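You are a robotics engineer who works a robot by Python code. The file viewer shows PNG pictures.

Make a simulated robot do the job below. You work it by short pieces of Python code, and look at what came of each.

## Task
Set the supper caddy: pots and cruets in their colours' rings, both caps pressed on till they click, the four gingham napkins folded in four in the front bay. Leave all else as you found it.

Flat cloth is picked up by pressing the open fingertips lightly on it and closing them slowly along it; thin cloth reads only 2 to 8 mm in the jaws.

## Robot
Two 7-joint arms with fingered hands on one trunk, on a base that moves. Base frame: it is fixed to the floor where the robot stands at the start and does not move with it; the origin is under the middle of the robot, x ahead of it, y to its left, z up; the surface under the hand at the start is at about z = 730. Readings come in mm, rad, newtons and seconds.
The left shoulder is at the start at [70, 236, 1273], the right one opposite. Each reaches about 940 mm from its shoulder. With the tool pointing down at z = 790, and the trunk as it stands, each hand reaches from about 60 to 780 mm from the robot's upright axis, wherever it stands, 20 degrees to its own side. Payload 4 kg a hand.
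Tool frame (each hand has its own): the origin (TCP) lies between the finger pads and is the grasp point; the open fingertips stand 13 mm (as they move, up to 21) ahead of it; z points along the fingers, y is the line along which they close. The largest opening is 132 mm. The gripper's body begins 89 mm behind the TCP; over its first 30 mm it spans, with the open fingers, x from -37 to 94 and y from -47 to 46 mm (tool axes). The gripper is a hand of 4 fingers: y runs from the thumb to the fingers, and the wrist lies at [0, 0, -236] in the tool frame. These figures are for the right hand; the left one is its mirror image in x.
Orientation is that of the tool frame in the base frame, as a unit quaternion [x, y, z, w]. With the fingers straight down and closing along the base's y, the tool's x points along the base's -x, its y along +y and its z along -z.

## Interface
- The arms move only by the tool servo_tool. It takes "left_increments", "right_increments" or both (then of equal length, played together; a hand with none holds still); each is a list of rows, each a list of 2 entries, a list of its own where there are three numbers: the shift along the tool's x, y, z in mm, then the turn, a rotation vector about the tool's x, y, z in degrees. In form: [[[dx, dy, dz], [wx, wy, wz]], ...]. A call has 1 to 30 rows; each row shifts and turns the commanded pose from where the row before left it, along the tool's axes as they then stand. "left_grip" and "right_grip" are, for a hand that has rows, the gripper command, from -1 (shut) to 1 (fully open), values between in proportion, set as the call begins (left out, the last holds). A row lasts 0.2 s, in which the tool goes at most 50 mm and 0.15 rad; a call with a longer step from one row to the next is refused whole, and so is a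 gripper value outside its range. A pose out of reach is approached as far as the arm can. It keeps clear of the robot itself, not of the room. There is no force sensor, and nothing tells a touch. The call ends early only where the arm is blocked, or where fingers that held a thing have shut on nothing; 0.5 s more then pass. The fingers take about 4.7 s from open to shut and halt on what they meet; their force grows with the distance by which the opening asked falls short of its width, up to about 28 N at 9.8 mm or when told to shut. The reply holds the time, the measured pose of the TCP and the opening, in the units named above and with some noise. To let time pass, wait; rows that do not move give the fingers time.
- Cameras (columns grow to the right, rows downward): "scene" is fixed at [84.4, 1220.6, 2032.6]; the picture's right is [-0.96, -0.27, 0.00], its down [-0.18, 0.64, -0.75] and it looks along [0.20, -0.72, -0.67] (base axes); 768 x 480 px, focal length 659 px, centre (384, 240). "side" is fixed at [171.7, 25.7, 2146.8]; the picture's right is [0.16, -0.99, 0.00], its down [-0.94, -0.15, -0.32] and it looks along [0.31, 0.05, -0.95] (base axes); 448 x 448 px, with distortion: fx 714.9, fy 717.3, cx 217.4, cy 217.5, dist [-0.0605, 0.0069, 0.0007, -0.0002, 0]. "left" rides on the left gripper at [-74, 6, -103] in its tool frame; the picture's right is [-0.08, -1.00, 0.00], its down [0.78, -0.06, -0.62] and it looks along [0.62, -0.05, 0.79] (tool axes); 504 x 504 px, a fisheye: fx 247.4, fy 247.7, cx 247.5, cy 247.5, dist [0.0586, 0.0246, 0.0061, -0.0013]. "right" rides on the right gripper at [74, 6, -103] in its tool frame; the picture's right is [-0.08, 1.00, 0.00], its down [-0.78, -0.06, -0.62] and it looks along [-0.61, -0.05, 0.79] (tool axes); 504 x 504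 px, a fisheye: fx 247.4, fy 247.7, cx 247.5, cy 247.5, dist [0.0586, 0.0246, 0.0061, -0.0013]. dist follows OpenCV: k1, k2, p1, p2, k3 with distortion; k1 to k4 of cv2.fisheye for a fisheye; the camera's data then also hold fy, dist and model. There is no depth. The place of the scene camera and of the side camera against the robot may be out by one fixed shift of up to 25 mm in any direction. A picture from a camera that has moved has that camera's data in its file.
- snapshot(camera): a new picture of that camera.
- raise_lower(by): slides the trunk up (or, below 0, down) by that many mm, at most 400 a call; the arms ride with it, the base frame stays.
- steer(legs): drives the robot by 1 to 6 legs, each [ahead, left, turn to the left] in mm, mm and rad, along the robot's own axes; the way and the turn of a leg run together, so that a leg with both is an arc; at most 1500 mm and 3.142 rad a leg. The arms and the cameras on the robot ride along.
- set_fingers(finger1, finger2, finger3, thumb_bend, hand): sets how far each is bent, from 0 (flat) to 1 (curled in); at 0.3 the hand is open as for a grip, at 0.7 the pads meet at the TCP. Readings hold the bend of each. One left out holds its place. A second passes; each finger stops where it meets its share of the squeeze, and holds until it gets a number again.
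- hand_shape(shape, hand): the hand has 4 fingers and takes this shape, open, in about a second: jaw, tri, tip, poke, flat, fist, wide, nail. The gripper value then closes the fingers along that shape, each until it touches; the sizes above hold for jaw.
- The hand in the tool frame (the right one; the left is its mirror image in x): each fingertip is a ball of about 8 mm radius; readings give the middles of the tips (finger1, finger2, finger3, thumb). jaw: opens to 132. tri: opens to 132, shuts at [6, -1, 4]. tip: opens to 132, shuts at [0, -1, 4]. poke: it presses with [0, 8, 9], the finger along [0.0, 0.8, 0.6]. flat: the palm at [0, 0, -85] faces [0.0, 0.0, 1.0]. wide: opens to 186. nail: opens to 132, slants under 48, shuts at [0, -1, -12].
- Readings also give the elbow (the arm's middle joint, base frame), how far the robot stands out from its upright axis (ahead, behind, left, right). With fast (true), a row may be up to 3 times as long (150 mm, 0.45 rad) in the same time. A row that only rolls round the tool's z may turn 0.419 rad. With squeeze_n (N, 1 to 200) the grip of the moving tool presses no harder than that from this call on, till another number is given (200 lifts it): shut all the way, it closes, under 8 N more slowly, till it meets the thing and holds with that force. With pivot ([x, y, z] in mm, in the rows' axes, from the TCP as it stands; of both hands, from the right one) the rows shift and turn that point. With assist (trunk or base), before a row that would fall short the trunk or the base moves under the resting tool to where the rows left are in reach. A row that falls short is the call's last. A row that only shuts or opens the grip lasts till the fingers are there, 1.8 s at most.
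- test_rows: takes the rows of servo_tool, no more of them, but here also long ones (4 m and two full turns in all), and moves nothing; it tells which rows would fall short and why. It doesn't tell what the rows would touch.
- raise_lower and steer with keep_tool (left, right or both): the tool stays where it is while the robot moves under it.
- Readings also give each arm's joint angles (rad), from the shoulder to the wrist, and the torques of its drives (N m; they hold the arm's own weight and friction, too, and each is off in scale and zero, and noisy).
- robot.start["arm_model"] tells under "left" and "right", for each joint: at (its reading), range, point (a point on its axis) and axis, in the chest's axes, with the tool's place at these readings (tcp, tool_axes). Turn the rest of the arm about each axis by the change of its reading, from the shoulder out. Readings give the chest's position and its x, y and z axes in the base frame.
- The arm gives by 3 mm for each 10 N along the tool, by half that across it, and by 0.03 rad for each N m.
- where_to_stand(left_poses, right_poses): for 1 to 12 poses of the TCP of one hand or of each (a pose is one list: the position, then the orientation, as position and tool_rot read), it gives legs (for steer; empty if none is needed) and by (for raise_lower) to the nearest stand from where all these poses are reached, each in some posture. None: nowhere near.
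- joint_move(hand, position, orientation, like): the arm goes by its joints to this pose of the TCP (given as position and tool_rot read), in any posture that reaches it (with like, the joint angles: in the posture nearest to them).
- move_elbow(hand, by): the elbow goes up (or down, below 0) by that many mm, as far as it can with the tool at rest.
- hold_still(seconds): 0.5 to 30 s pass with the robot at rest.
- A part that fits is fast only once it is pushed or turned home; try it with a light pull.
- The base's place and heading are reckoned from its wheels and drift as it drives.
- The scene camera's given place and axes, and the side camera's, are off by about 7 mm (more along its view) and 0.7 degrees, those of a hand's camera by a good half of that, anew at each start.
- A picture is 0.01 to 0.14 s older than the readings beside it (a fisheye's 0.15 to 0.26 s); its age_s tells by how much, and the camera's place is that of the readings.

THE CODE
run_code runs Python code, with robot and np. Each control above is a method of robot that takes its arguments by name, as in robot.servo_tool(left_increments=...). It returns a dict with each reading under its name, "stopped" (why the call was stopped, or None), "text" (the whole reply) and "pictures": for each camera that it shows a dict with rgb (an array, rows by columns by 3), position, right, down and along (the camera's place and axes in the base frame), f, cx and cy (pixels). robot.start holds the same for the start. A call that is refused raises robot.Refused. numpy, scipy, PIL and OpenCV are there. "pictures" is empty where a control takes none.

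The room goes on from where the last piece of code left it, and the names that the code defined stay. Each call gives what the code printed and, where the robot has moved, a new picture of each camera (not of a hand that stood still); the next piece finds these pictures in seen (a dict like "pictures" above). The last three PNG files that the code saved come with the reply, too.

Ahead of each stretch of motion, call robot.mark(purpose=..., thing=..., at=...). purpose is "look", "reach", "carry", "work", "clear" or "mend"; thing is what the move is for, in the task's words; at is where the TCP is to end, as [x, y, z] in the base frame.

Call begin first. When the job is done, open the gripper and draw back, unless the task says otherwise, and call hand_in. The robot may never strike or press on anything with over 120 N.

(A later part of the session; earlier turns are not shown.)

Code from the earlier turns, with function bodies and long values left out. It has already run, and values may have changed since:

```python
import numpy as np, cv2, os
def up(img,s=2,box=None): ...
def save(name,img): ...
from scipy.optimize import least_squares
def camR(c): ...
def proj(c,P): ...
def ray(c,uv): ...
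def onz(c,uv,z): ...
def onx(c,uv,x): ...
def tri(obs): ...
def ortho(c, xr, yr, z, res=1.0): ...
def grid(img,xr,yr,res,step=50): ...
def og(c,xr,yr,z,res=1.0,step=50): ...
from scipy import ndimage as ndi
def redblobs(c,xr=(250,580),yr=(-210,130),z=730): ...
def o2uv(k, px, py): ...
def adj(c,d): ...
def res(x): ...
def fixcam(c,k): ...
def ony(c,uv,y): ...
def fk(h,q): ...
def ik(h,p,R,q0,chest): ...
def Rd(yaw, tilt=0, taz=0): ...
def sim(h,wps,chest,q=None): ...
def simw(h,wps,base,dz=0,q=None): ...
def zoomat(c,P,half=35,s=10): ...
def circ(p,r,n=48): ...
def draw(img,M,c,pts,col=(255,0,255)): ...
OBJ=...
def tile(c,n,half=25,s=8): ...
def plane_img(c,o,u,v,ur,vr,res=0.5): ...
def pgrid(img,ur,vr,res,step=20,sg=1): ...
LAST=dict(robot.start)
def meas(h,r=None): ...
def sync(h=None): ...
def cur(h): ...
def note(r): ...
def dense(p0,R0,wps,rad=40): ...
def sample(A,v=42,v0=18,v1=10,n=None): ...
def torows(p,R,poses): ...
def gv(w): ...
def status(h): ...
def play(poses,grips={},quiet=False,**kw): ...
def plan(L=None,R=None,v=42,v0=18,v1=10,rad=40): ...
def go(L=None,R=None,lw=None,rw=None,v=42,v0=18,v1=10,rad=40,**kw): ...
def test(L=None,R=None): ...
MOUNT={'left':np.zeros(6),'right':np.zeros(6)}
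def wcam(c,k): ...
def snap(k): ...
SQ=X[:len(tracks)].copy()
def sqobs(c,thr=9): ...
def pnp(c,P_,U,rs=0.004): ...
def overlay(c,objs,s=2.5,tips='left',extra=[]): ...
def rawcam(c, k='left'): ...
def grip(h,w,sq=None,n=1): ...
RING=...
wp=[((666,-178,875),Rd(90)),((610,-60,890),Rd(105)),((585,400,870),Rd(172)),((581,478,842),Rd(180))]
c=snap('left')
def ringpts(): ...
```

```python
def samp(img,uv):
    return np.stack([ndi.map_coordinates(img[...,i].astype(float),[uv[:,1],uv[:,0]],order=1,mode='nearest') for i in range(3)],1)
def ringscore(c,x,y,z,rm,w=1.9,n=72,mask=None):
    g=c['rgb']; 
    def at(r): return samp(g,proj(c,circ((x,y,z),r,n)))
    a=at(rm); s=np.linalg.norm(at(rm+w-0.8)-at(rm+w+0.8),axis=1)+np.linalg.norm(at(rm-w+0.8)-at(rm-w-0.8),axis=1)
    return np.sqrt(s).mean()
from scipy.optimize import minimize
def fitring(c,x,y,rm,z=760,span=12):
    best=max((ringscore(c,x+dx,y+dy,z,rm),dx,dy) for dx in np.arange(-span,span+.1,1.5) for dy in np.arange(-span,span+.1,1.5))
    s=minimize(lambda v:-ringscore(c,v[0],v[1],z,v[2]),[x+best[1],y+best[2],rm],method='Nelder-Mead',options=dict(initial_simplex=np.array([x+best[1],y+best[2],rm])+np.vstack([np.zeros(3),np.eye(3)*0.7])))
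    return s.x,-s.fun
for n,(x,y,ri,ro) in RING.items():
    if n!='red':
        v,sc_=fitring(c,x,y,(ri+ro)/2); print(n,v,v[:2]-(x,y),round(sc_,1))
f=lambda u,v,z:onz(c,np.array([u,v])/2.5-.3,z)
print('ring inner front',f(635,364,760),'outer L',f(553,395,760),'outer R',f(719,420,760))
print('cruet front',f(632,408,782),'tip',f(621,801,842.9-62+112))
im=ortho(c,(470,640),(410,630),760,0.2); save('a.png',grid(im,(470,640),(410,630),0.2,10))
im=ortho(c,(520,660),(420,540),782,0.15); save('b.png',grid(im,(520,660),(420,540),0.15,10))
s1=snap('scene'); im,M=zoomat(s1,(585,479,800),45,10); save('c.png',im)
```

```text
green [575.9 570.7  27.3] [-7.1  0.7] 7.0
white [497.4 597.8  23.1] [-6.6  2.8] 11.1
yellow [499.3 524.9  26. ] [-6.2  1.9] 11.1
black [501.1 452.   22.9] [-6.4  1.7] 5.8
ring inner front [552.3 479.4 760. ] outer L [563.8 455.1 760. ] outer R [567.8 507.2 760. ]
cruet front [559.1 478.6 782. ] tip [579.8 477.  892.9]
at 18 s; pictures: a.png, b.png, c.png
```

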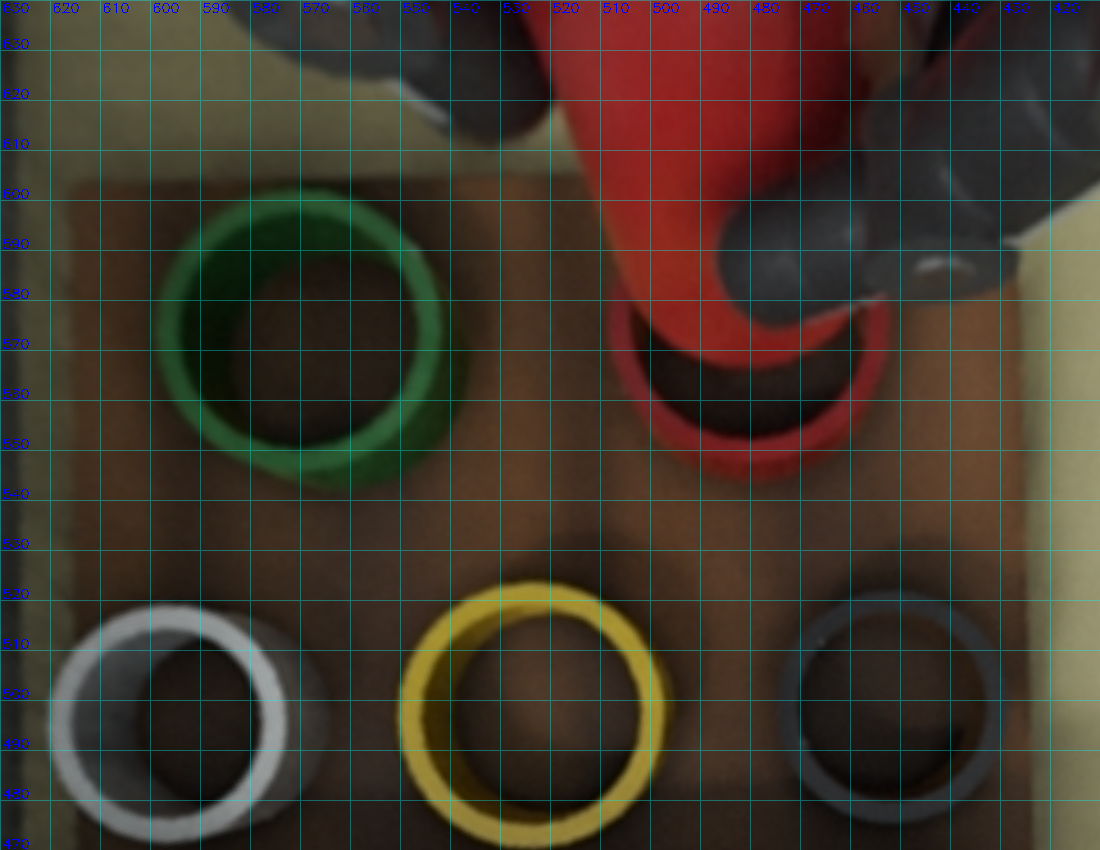

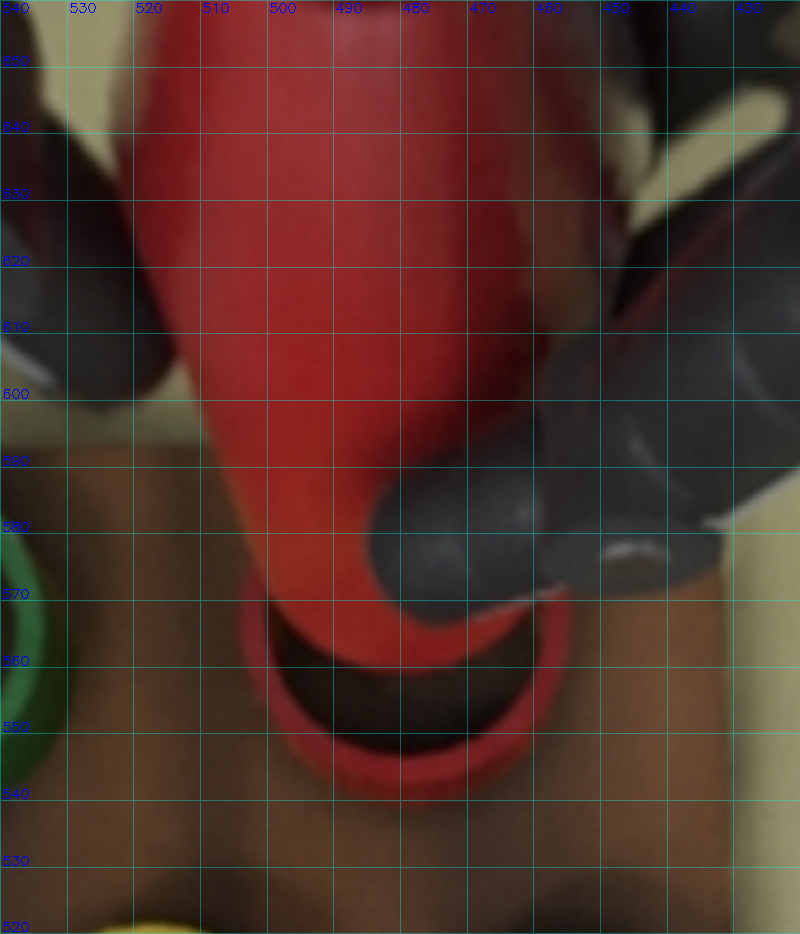

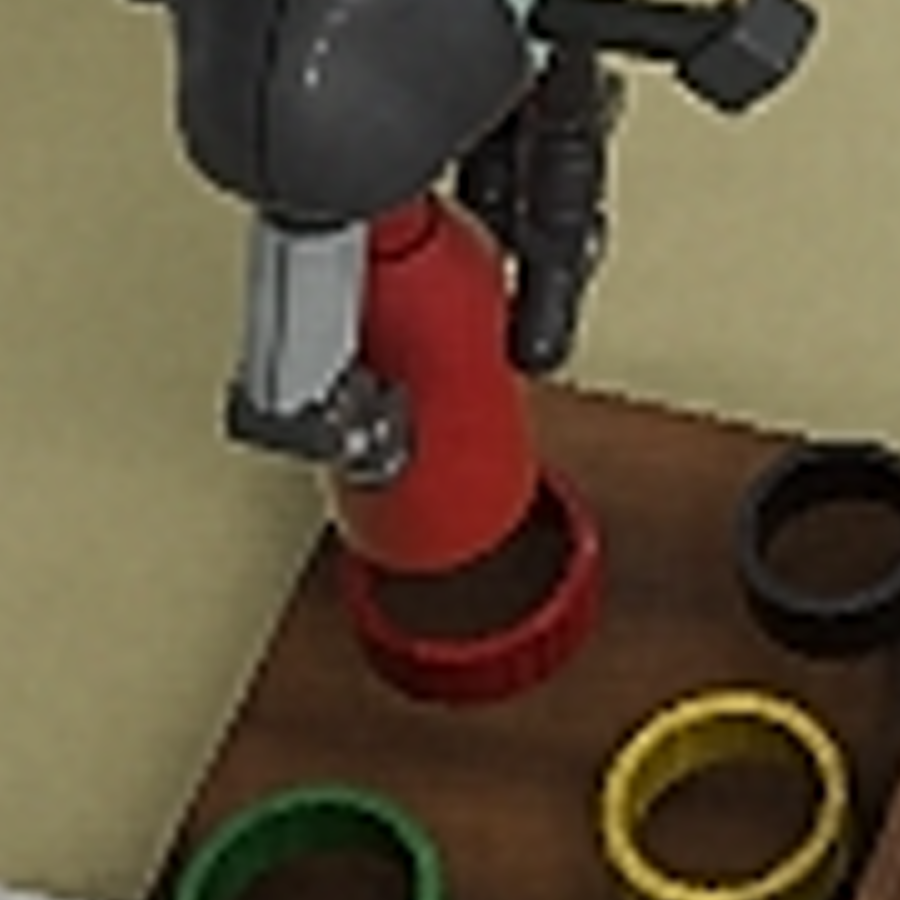

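```python
p,R=cur('left')
go(L=[(p+(-3.8,0.7,-14),R),(p+(-3.8,0.7,-39.5),R)],v=10,v0=8,v1=5,rad=4)
c=snap('left'); s1=snap('scene')
im,M=zoomat(s1,(585,479,790),45,8); 
save('a.png',np.hstack([im,up(c['rgb'],3,(130,120,370,360))]))
print(LAST['left_fingertips'],LAST['left_joint torques'])
```

```text
left at [575.4 478.3 805.8] off cmd [-1.8 -0.4  3.3] ang 0.4 w 31.2 bend [0.71, 0.58, 0.61, 0.58] q [1.53, 1.49, -2.06, 1.44, -1.04, 0.06, 0.29] elb [326.0, 507.0, 1259.0] t 19.0
[[-22.8, 5.6, 6.3], [1.0, 28.0, 4.7], [23.5, 22.0, 4.3], [-0.5, -29.3, 2.5]] [8.71, -1.64, 6.17, -1.04, 0.46, 0.65, 0.02]
at 19 s; pictures: scene, left, side, a.png
```

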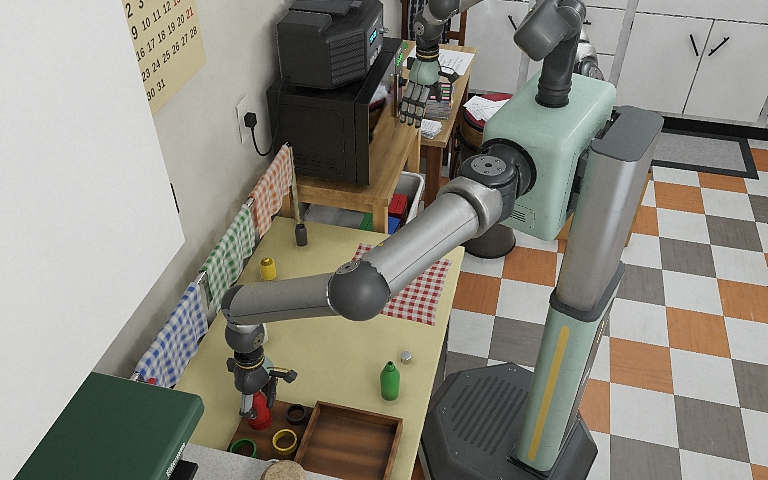

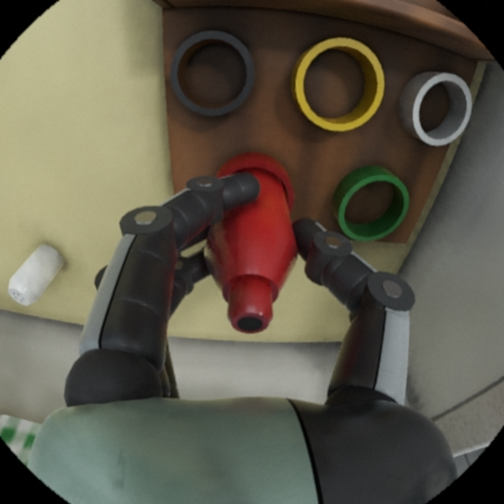

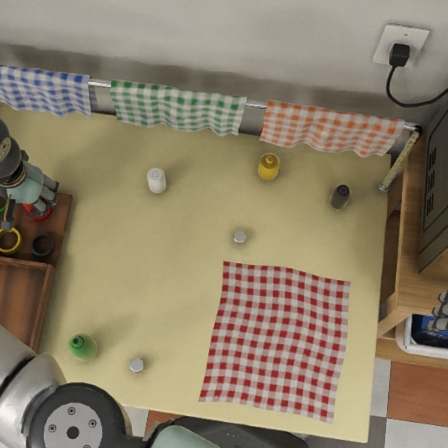

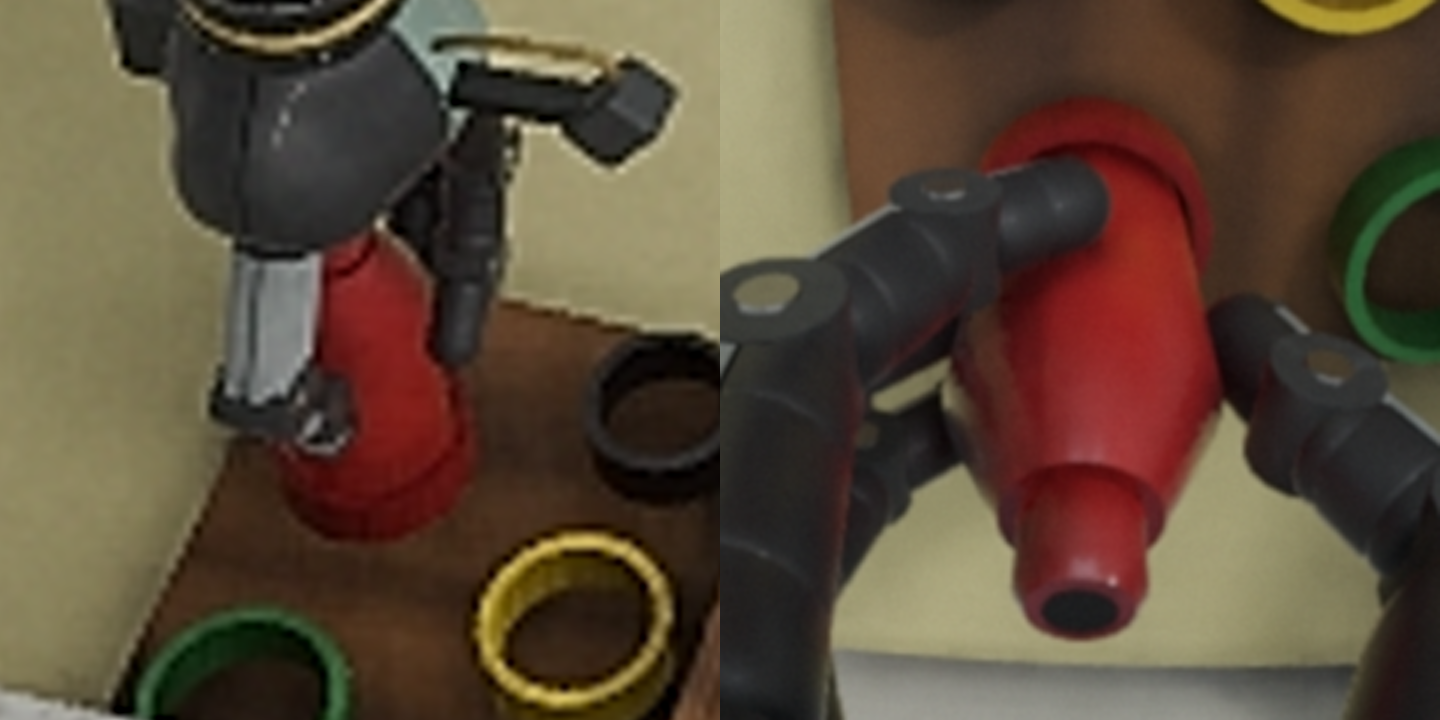

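```python
robot.mark(purpose='clear',thing='red cruet',at=[577,483,880])
grip('left',66)
MOUNT['left'][:3]=(4,0,0); TW=np.array([2.5,-6.7,1.])
RING={'green':(582.4,568.9,24.8,29),'red':(583.3,478.4,24.8,29),'white':(503.9,596,20.8,25),'yellow':(505.8,523.1,23.8,28),'black':(507.6,450.2,20.8,25)}
OBJ['must']=((758.5,26),[(0,21),(50,21),(63,6)])
p,R=cur('left')
Rm=Rd(180,37,0); gm=np.array([756,26,775.]); pre=gm-Rm[:,2]*75
wp=[(p+(0,0,85),R),((610,330,900),Rd(180,10,0)),((660,70,880),Rd(180,35,0)),(pre,Rm)]
test(L=wp+[(gm,Rm)])
robot.mark(purpose='reach',thing='yellow mustard pot',at=gm.tolist())
go(L=wp,rad=25)
c=snap('left'); s1=snap('scene')
save('a.png',overlay(c,['must','pep','capA']))
save('b.png',overlay(s1,['must','pep','capA','salt','green','capB'],4,None)[700:1900,750:1850])
```

```text
left grip -> 66.8 [0.5, 0.5, 0.5, 0.5] None t 20.9
every row is in reach
left fingertips at the last pose, as now bent (base frame): [[738.0, -7.0, 757.0], [756.0, -9.0, 771.0], [774.0, -8.0, 785.0], [755.0, 77.0, 772.0]]
left at [709.9  26.1 835.9] off cmd [-1.   0.1  1. ] ang 0.3 w 66.0 bend [0.5, 0.5, 0.5, 0.5] q [1.48, 0.66, -2.0, 1.7, -0.91, -0.76, 1.26] elb [499.0, 290.0, 1233.0] t 25.3
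at 25 s; pictures: scene, left, side, a.png, b.png
```

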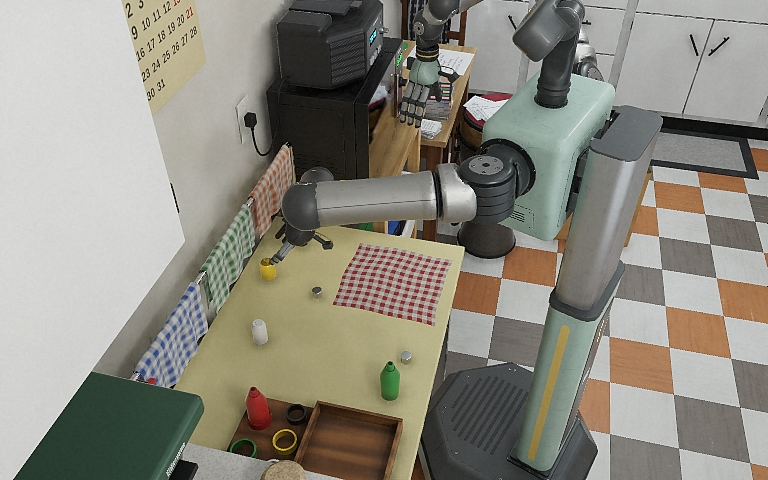

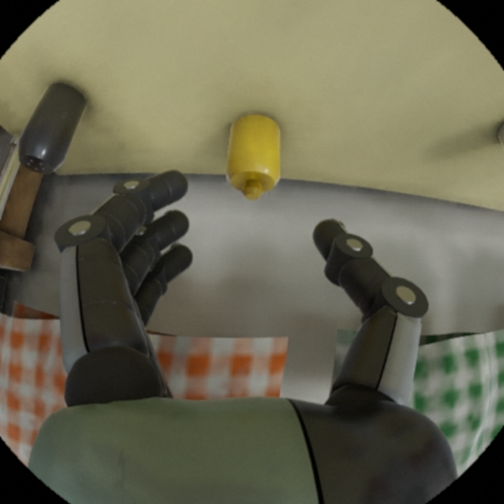

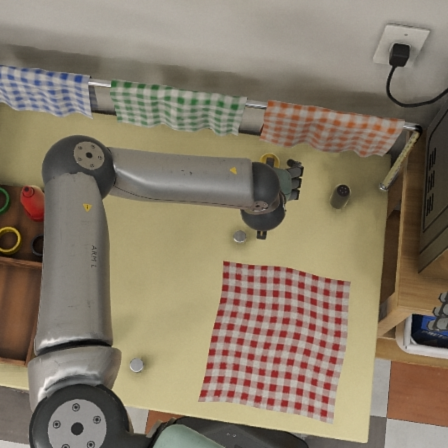

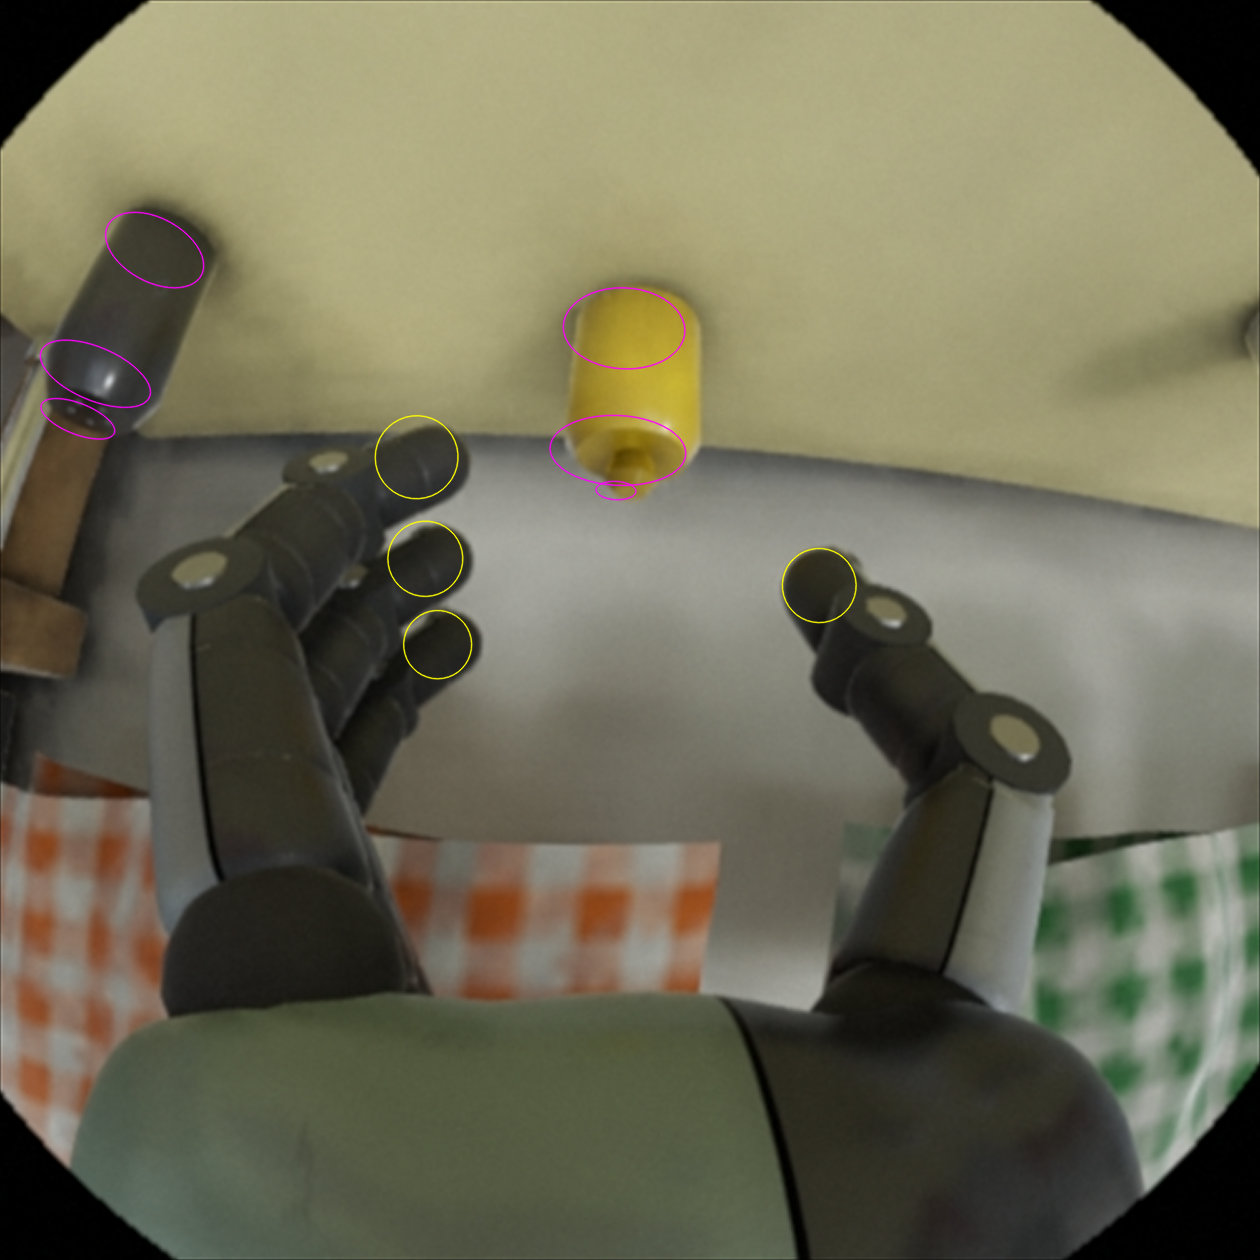

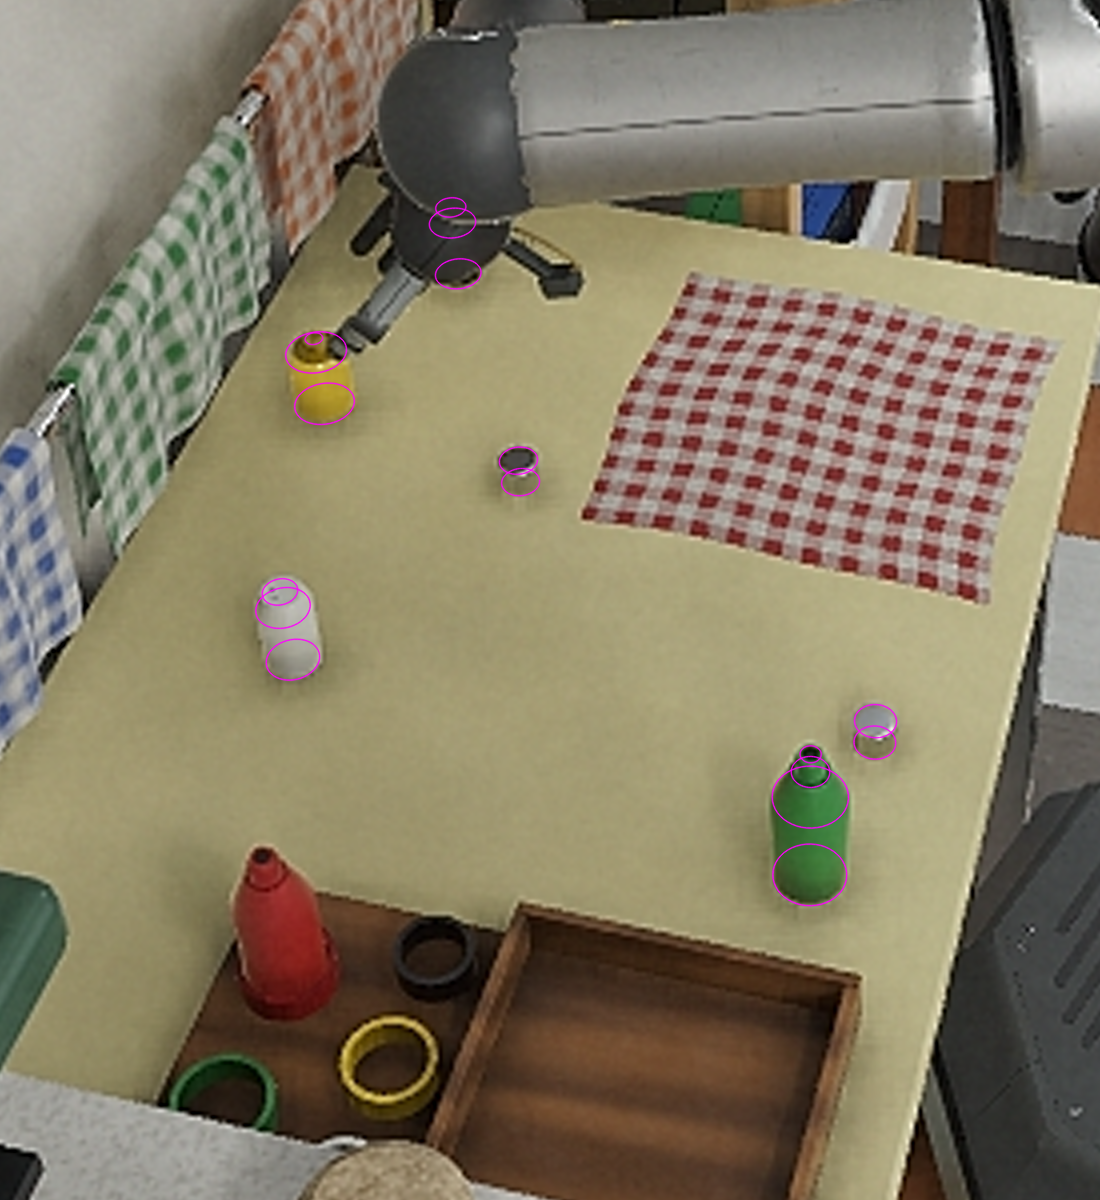

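```python
gm=np.array([756,29.7,773.])
go(L=[(gm,Rm)],v=25,v1=8)
c=snap('left'); OBJ['must']=((758,30.6),[(0,21),(48,21),(63,6)])
a=overlay(c,['must'])[250:950,300:1000]
r=note(robot.set_fingers(finger2=0.7,thumb_bend=0.7,hand='left')); print(r['left_bend'],r['left_fingertips'],r['left_gripper_width'],r['clock'])
c=snap('left'); b=overlay(c,['must'])[250:950,300:1000]
save('a.png',np.hstack([a,b]))
```

```text
left at [755.8  29.4 774.2] off cmd [-0.2 -0.3  1.2] ang 0.3 w 66.0 bend [0.5, 0.5, 0.5, 0.5] q [1.39, 0.58, -2.08, 1.43, -0.67, -0.66, 1.08] elb [501.0, 263.0, 1203.0] t 26.6
[0.5, 0.54, 0.5, 0.65] [[-23.2, 40.7, 4.9], [-0.6, 32.9, 8.2], [23.5, 41.0, 4.7], [0.4, -22.6, 5.7]] 52.0 27.9
at 28 s; pictures: scene, left, side, a.png
```

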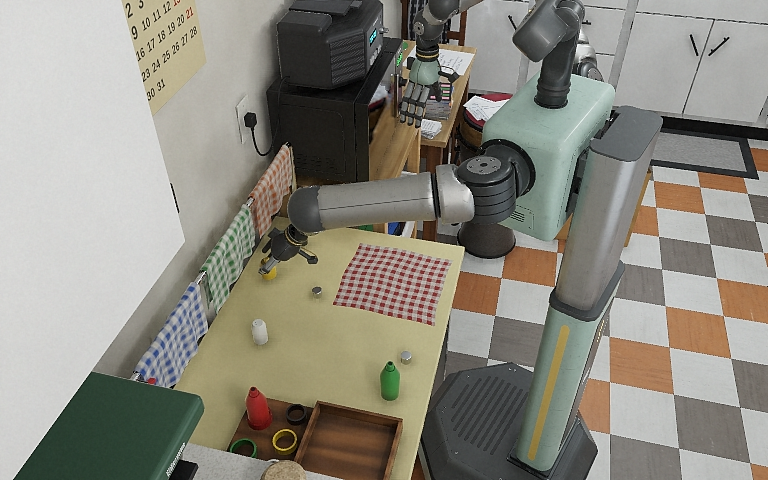

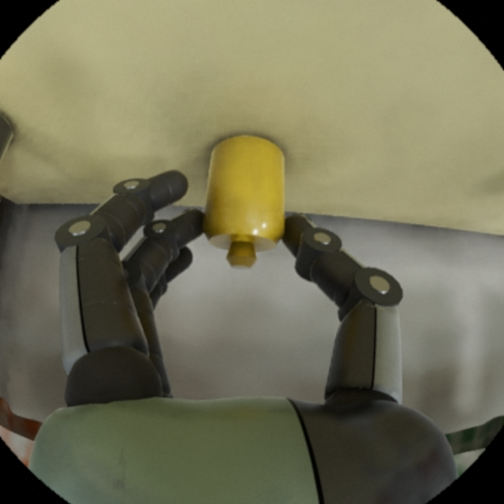

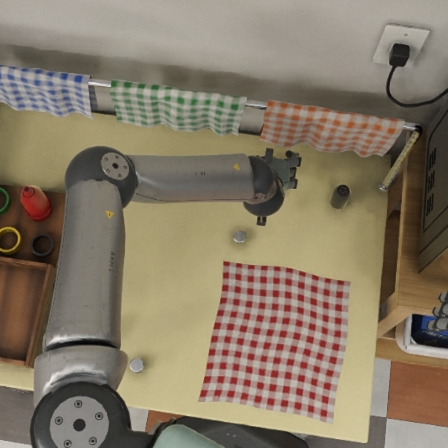

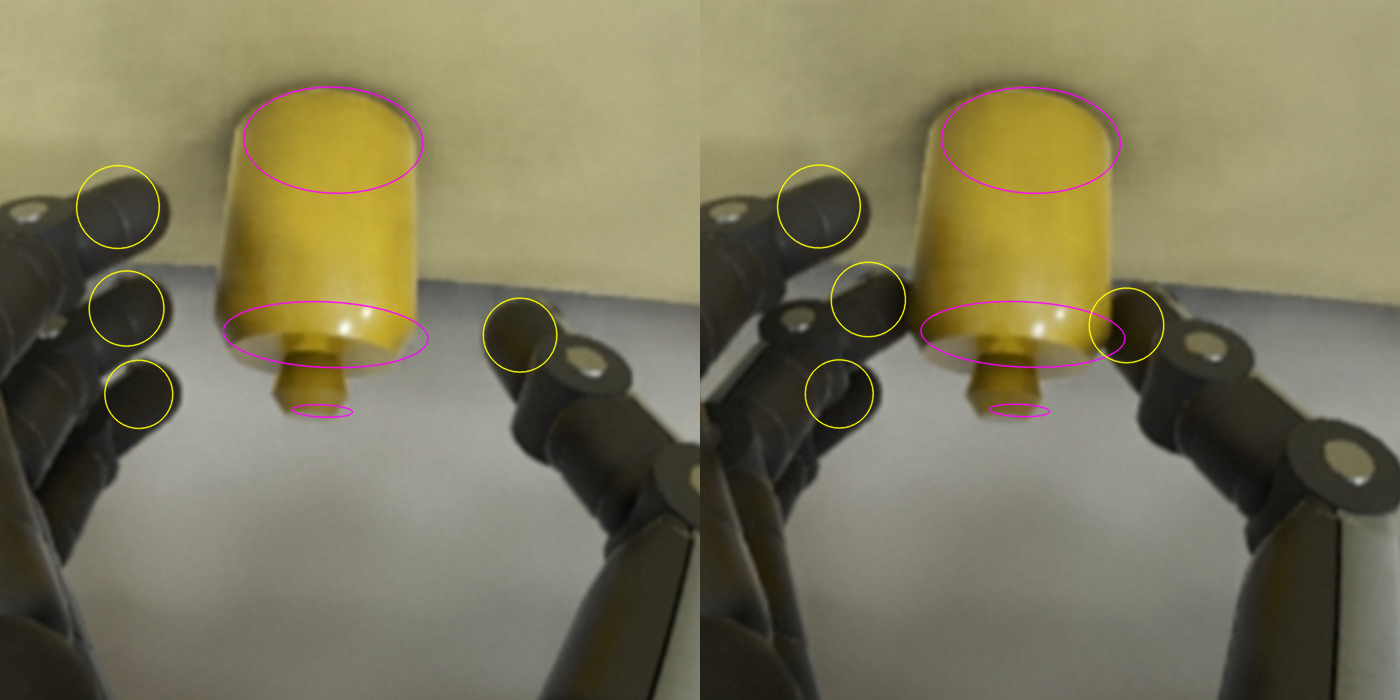

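```python
HP=c
wp=[(gm+(-4,0,18),Rm),((690,45,850),Rm),((515,380,862),Rm),((503,524,828),Rm)]
test(L=wp)
robot.mark(purpose='carry',thing='yellow mustard pot',at=[501,531,787])
go(L=wp,v=38)
c=snap('left'); print(LAST['left_fingertips'])
save('a.png',overlay(c,[],extra=ringpts()))
s1=snap('scene'); im,M=zoomat(s1,(505,523,790),45,10); save('b.png',im)
```

```text
every row is in reach
left fingertips at the last pose, as now bent (base frame): [[484.0, 490.0, 810.0], [504.0, 497.0, 822.0], [521.0, 489.0, 838.0], [503.0, 552.0, 823.0]]
left at [502.1 523.7 829. ] off cmd [-0.9 -0.3  1. ] ang 0.3 w 49.6 bend [0.5, 0.53, 0.5, 0.67] q [1.38, 2.11, -2.21, 1.91, -0.12, -0.13, -0.07] elb [113.0, 542.0, 1283.0] t 32.9
[[-23.7, 40.8, 5.1], [-0.1, 33.3, 9.3], [23.5, 41.0, 4.7], [-0.1, -19.5, 5.7]]
at 33 s; pictures: scene, left, side, a.png, b.png
```

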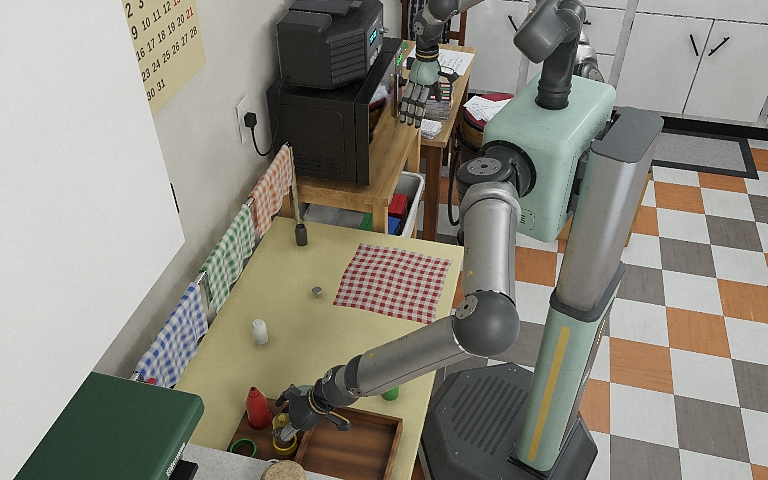

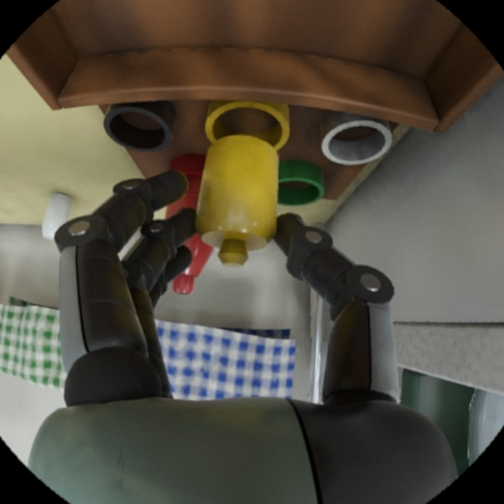

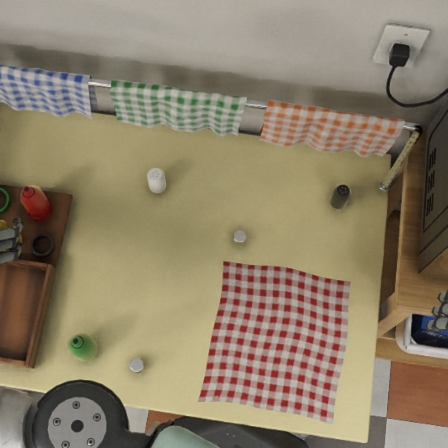

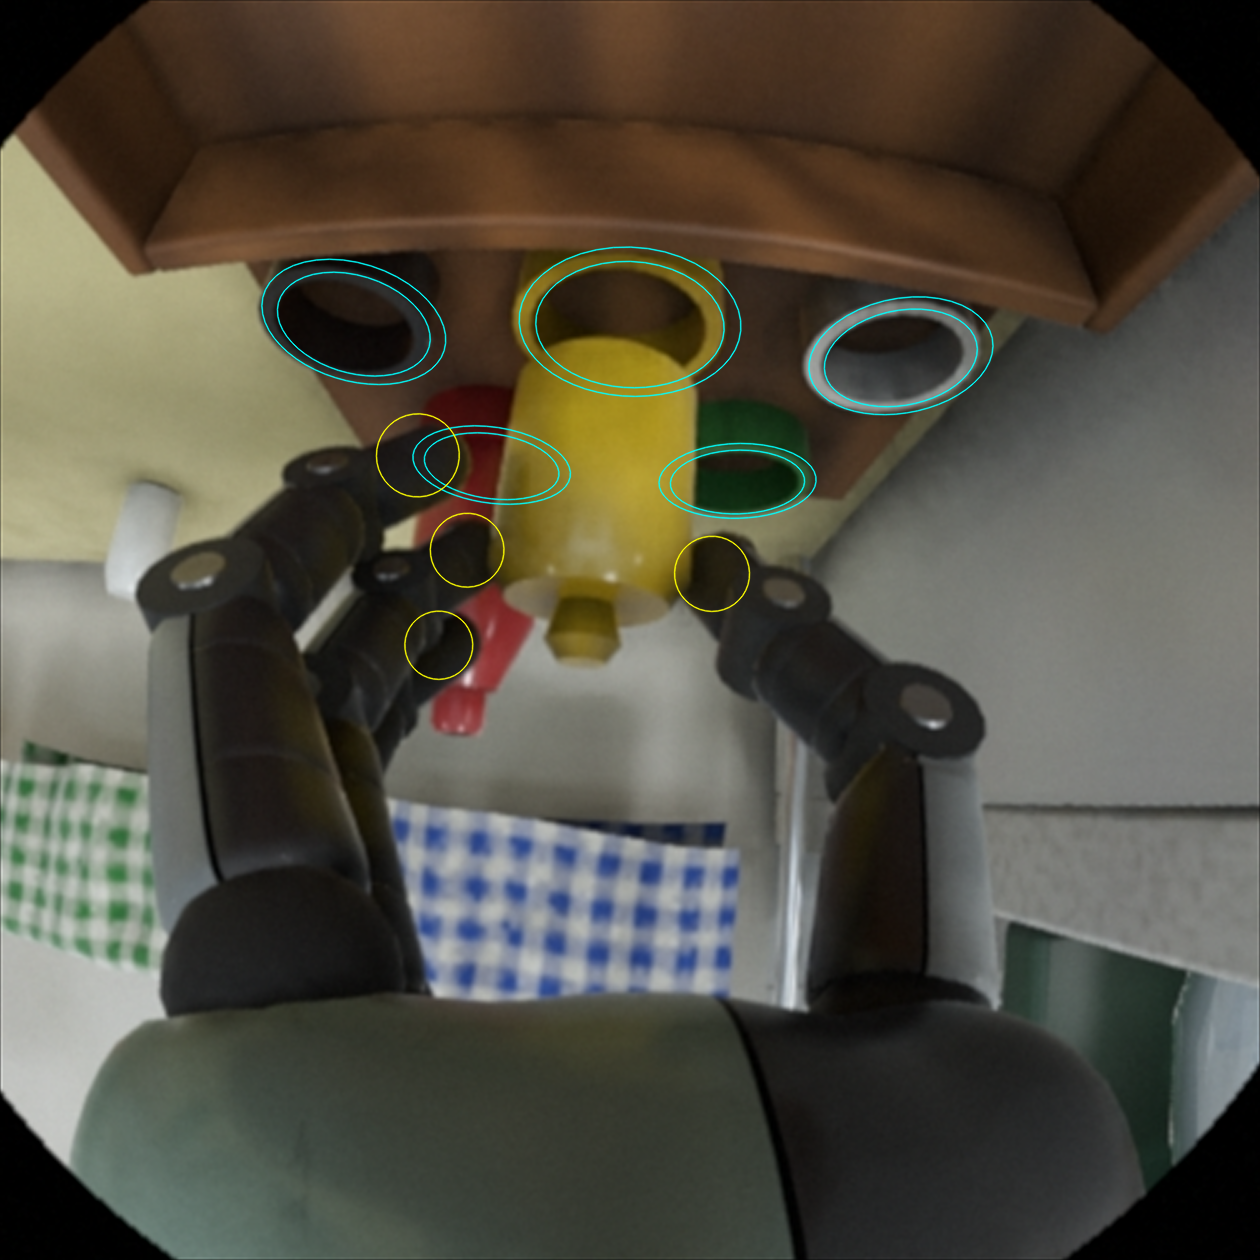

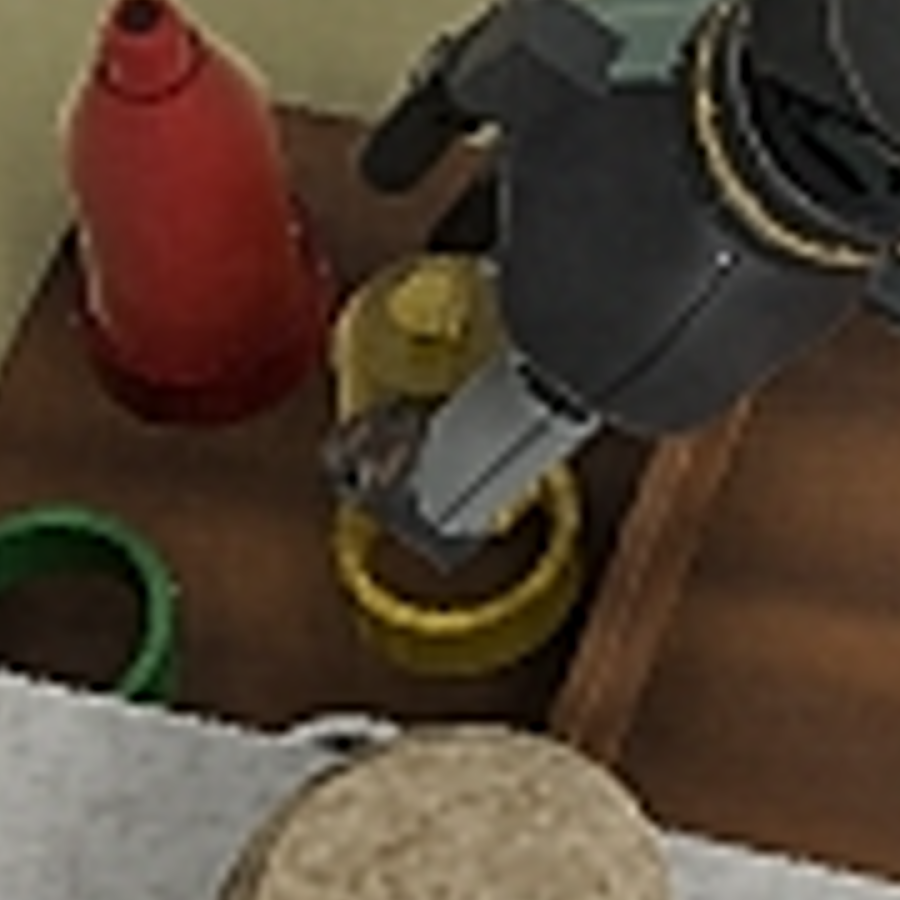

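```python
def fitrings(c,ns,span=8):
    def sc(d): return sum(ringscore(c,RING[n][0]+d[0],RING[n][1]+d[1],760+d[2],(RING[n][2]+RING[n][3])/2,2.1) for n in ns)
    best=max((sc((dx,dy,0)),dx,dy) for dx in np.arange(-span,span+.1,2) for dy in np.arange(-span,span+.1,2))
    x0=np.array([best[1],best[2],0.])
    s=minimize(lambda v:-sc(v),x0,method='Nelder-Mead',options=dict(initial_simplex=x0+np.vstack([np.zeros(3),np.eye(3)])))
    return s.x
print('ring offset as seen',fitrings(c,['white','black','yellow','green']))
def sdist(prof,base,ax,o,d):
    pr=np.array(prof,float); t0=(base+ax*pr[-1,0]/2-o)@d; ts=t0+np.linspace(-70,70,561)
    Q=o+ts[:,None]*d-base; h=Q@ax; r=np.linalg.norm(Q-h[:,None]*ax,axis=1)
    poly=np.vstack([[pr[0,0],0],pr,[pr[-1,0],0]]); best=np.full(len(ts),1e9)
    for a,b in zip(poly[:-1],poly[1:]):
        e=b-a; u=np.clip(((h-a[0])*e[0]+(r-a[1])*e[1])/(e@e+1e-12),0,1); best=np.minimum(best,np.hypot(h-a[0]-u*e[0],r-a[1]-u*e[1]))
    ins=(h>pr[0,0])&(h<pr[-1,0])&(r<np.interp(h,pr[:,0],pr[:,1]))
    return np.where(ins,-best,best).min()
def silfit(obs,prof,base0,sig=(20,20,1.5,0.1,0.1)):
    R_=[(c['position'],ray(c,uv)) for c,uvs in obs for uv in uvs]
    def f(v):
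        ax=np.array([v[3],v[4],1.]); ax/=np.linalg.norm(ax)
        return np.concatenate([[sdist(prof,base0+v[:3],ax,o,d)/0.4 for o,d in R_],v/np.array(sig)])
    s=least_squares(f,np.zeros(5),x_scale=[1,1,1,.02,.02],diff_step=None,loss='soft_l1')
    print('base',base0+s.x[:3],'tilt deg',np.degrees(s.x[3:]),'res',s.fun[:-5]*0.4)
    return base0+s.x[:3],s.x[3:]
px=lambda L,s=2.5:[np.array(a,float)/s-(0.5-0.5/s) for a in L]
PM=[(0,19.5),(1.5,21),(47,21),(51,18),(51.1,5),(60,7.5),(64,5)]
silfit([(HP,px([(625,337),(540,372),(527,440),(515,560),(709,400),(711,500),(710,560),(603,668),(566,640),(642,640)]))],PM,np.array([758,28.6,727.]),(20,20,1.5,.01,.01))
silfit([(c,px([(608,338),(522,372),(508,440),(496,545),(697,400),(694,500),(691,560),(583,666),(545,640),(620,640)]))],PM,np.array([504,519.5,782.]))
save('a.png',np.hstack([overlay(HP,[],5,None)[600:1400,900:1600],overlay(c,[],5,None)[600:1400,900:1600]]))
```

```text
ring offset as seen [ 2.7 -1.9 -0.2]
base [759.2  28.4 726.3] tilt deg [-0.1 -0.5] res [ 1.1 -0.1 -0.4 -0.9 -0.2  0.  -0.2  0.2  0.7 -0.1]
base [504.2 518.7 781.1] tilt deg [ 0.8 -1.6] res [ 0.2 -0.1  0.  -0.9 -0.1 -0.  -0.2 -0.   0.4  0.1]
at 33 s; pictures: a.png
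```

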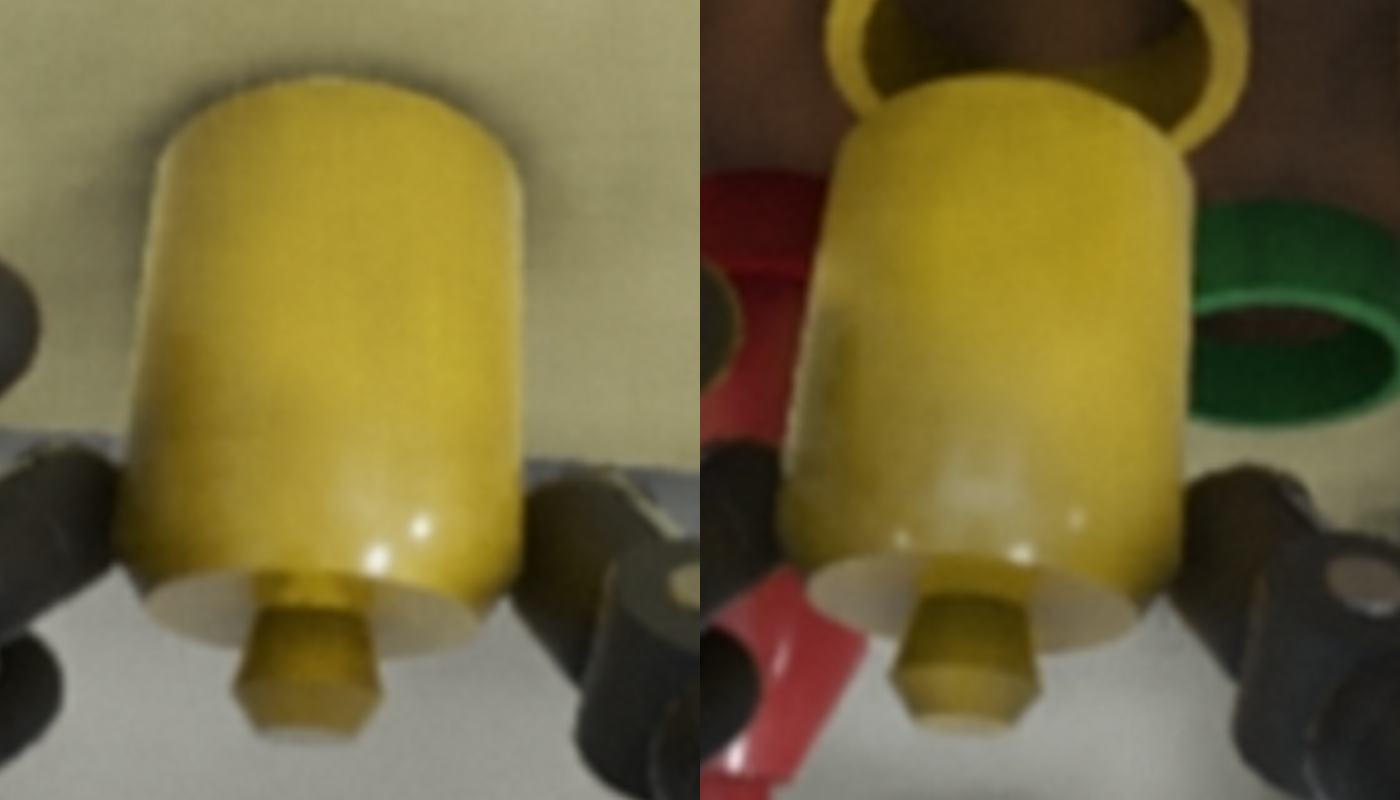

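```python
p,R=cur('left')
go(L=[(p+(3.3,2.5,-13),R),(p+(3.3,2.5,-39),R)],v=10,v0=8,v1=5,rad=4)
c=snap('left'); s1=snap('scene')
im,M=zoomat(s1,(505,523,780),45,8); 
save('a.png',np.hstack([im,up(c['rgb'],3,(130,90,370,330))]))
print(LAST['left_fingertips'],LAST['left_joint torques'])
```

```text
left at [504.6 526.  792.1] off cmd [-1.7 -0.5  3.1] ang 0.3 w 49.6 bend [0.5, 0.53, 0.5, 0.67] q [1.43, 2.01, -2.37, 1.82, 0.0, -0.13, -0.06] elb [141.0, 546.0, 1268.0] t 34.3
[[-23.7, 40.8, 5.1], [-0.1, 33.3, 9.3], [23.5, 41.0, 4.7], [-0.1, -19.5, 5.7]] [-1.63, 0.01, 5.02, 0.1, 0.88, 0.33, 0.11]
at 34 s; pictures: scene, left, side, a.png
```

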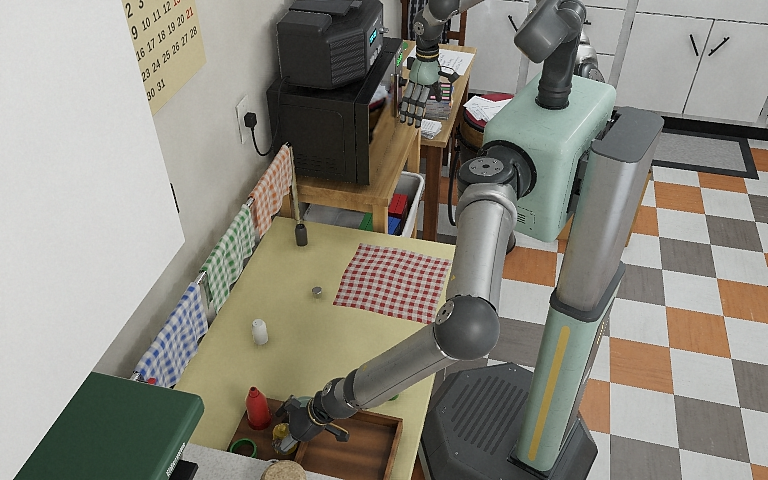

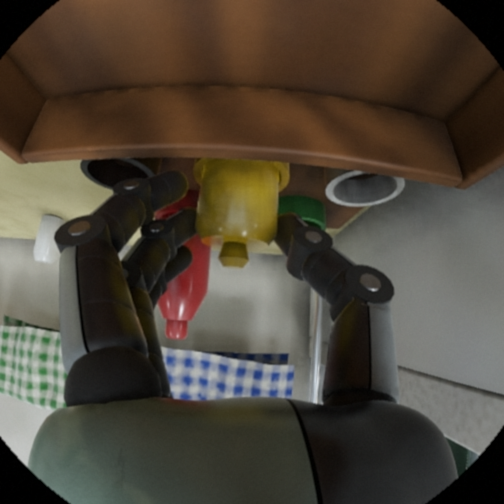

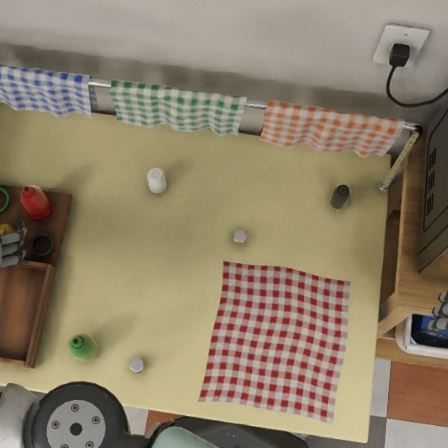

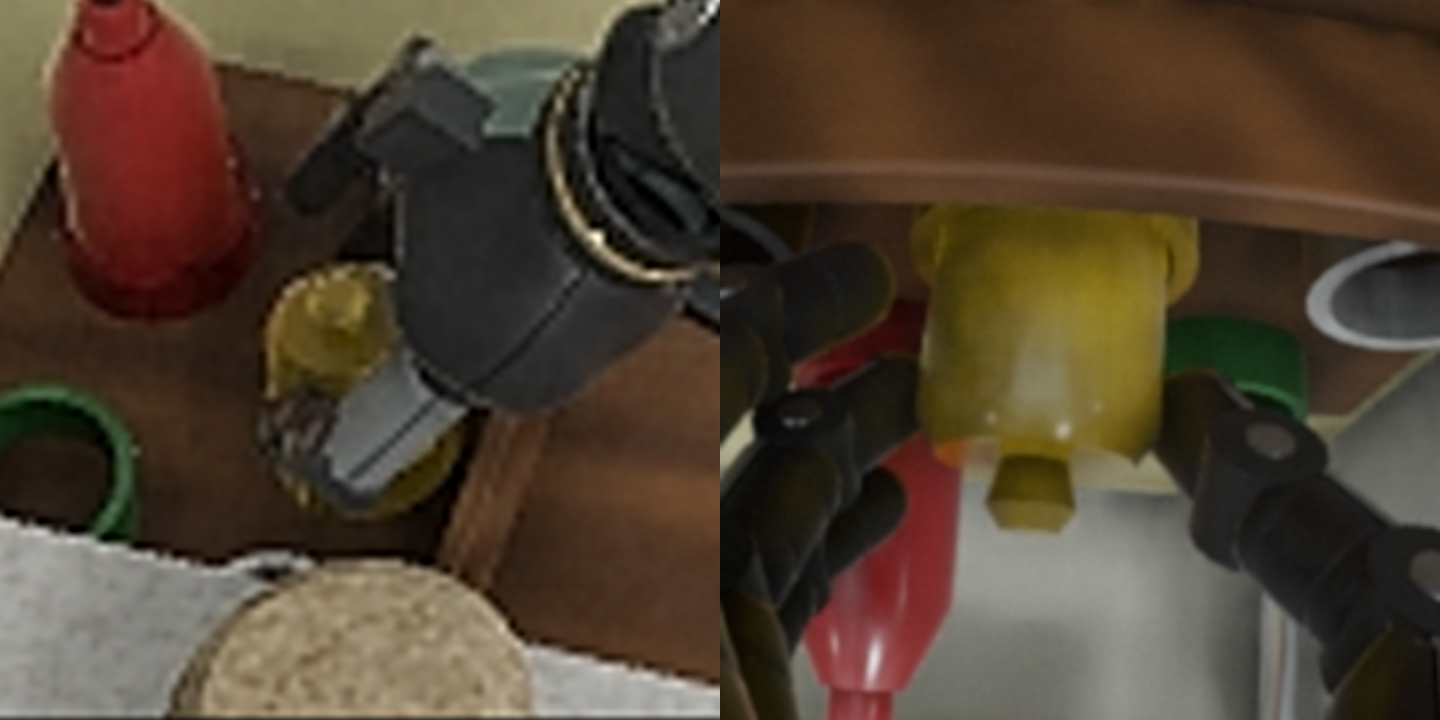

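```python
robot.mark(purpose='clear',thing='yellow mustard pot',at=[485,530,860])
grip('left',62)
p,R=cur('left')
Rp=Rd(172,21,-8); gp=np.array([715,-128,772.]); pre=gp-Rp[:,2]*70
wp=[(p+(-18,0,72),R),((540,300,880),Rd(178,32,0)),((665,-85,880),Rp),(pre,Rp)]
test(L=wp+[(gp,Rp)])
robot.mark(purpose='reach',thing='black pepper pot',at=[712,-121,771])
go(L=wp,rad=30)
c=snap('left'); s1=snap('scene')
OBJ['pep']=((716.3,-129.5),[(0,17.5),(50,17.5),(65,11)])
save('a.png',overlay(c,['pep','capA'])[:900])
save('b.png',overlay(s1,['pep','capA','salt','green','capB'],4,None)[700:1900,750:1850])
```

```text
left grip -> 72.4 [0.43, 0.51, 0.42, 0.51] None t 36.0
every row is in reach
left fingertips at the last pose, as now bent (base frame): [[685.0, -170.0, 759.0], [708.0, -160.0, 768.0], [728.0, -177.0, 776.0], [719.0, -81.0, 770.0]]
left at [ 689.  -124.8  838.5] off cmd [-1.2 -0.3  1.1] ang 0.1 w 62.4 bend [0.51, 0.51, 0.51, 0.51] q [1.42, 0.3, -1.77, 1.29, -1.14, -0.41, 1.13] elb [507.0, 163.0, 1216.0] t 41.5
at 42 s; pictures: scene, left, side, a.png, b.png
```

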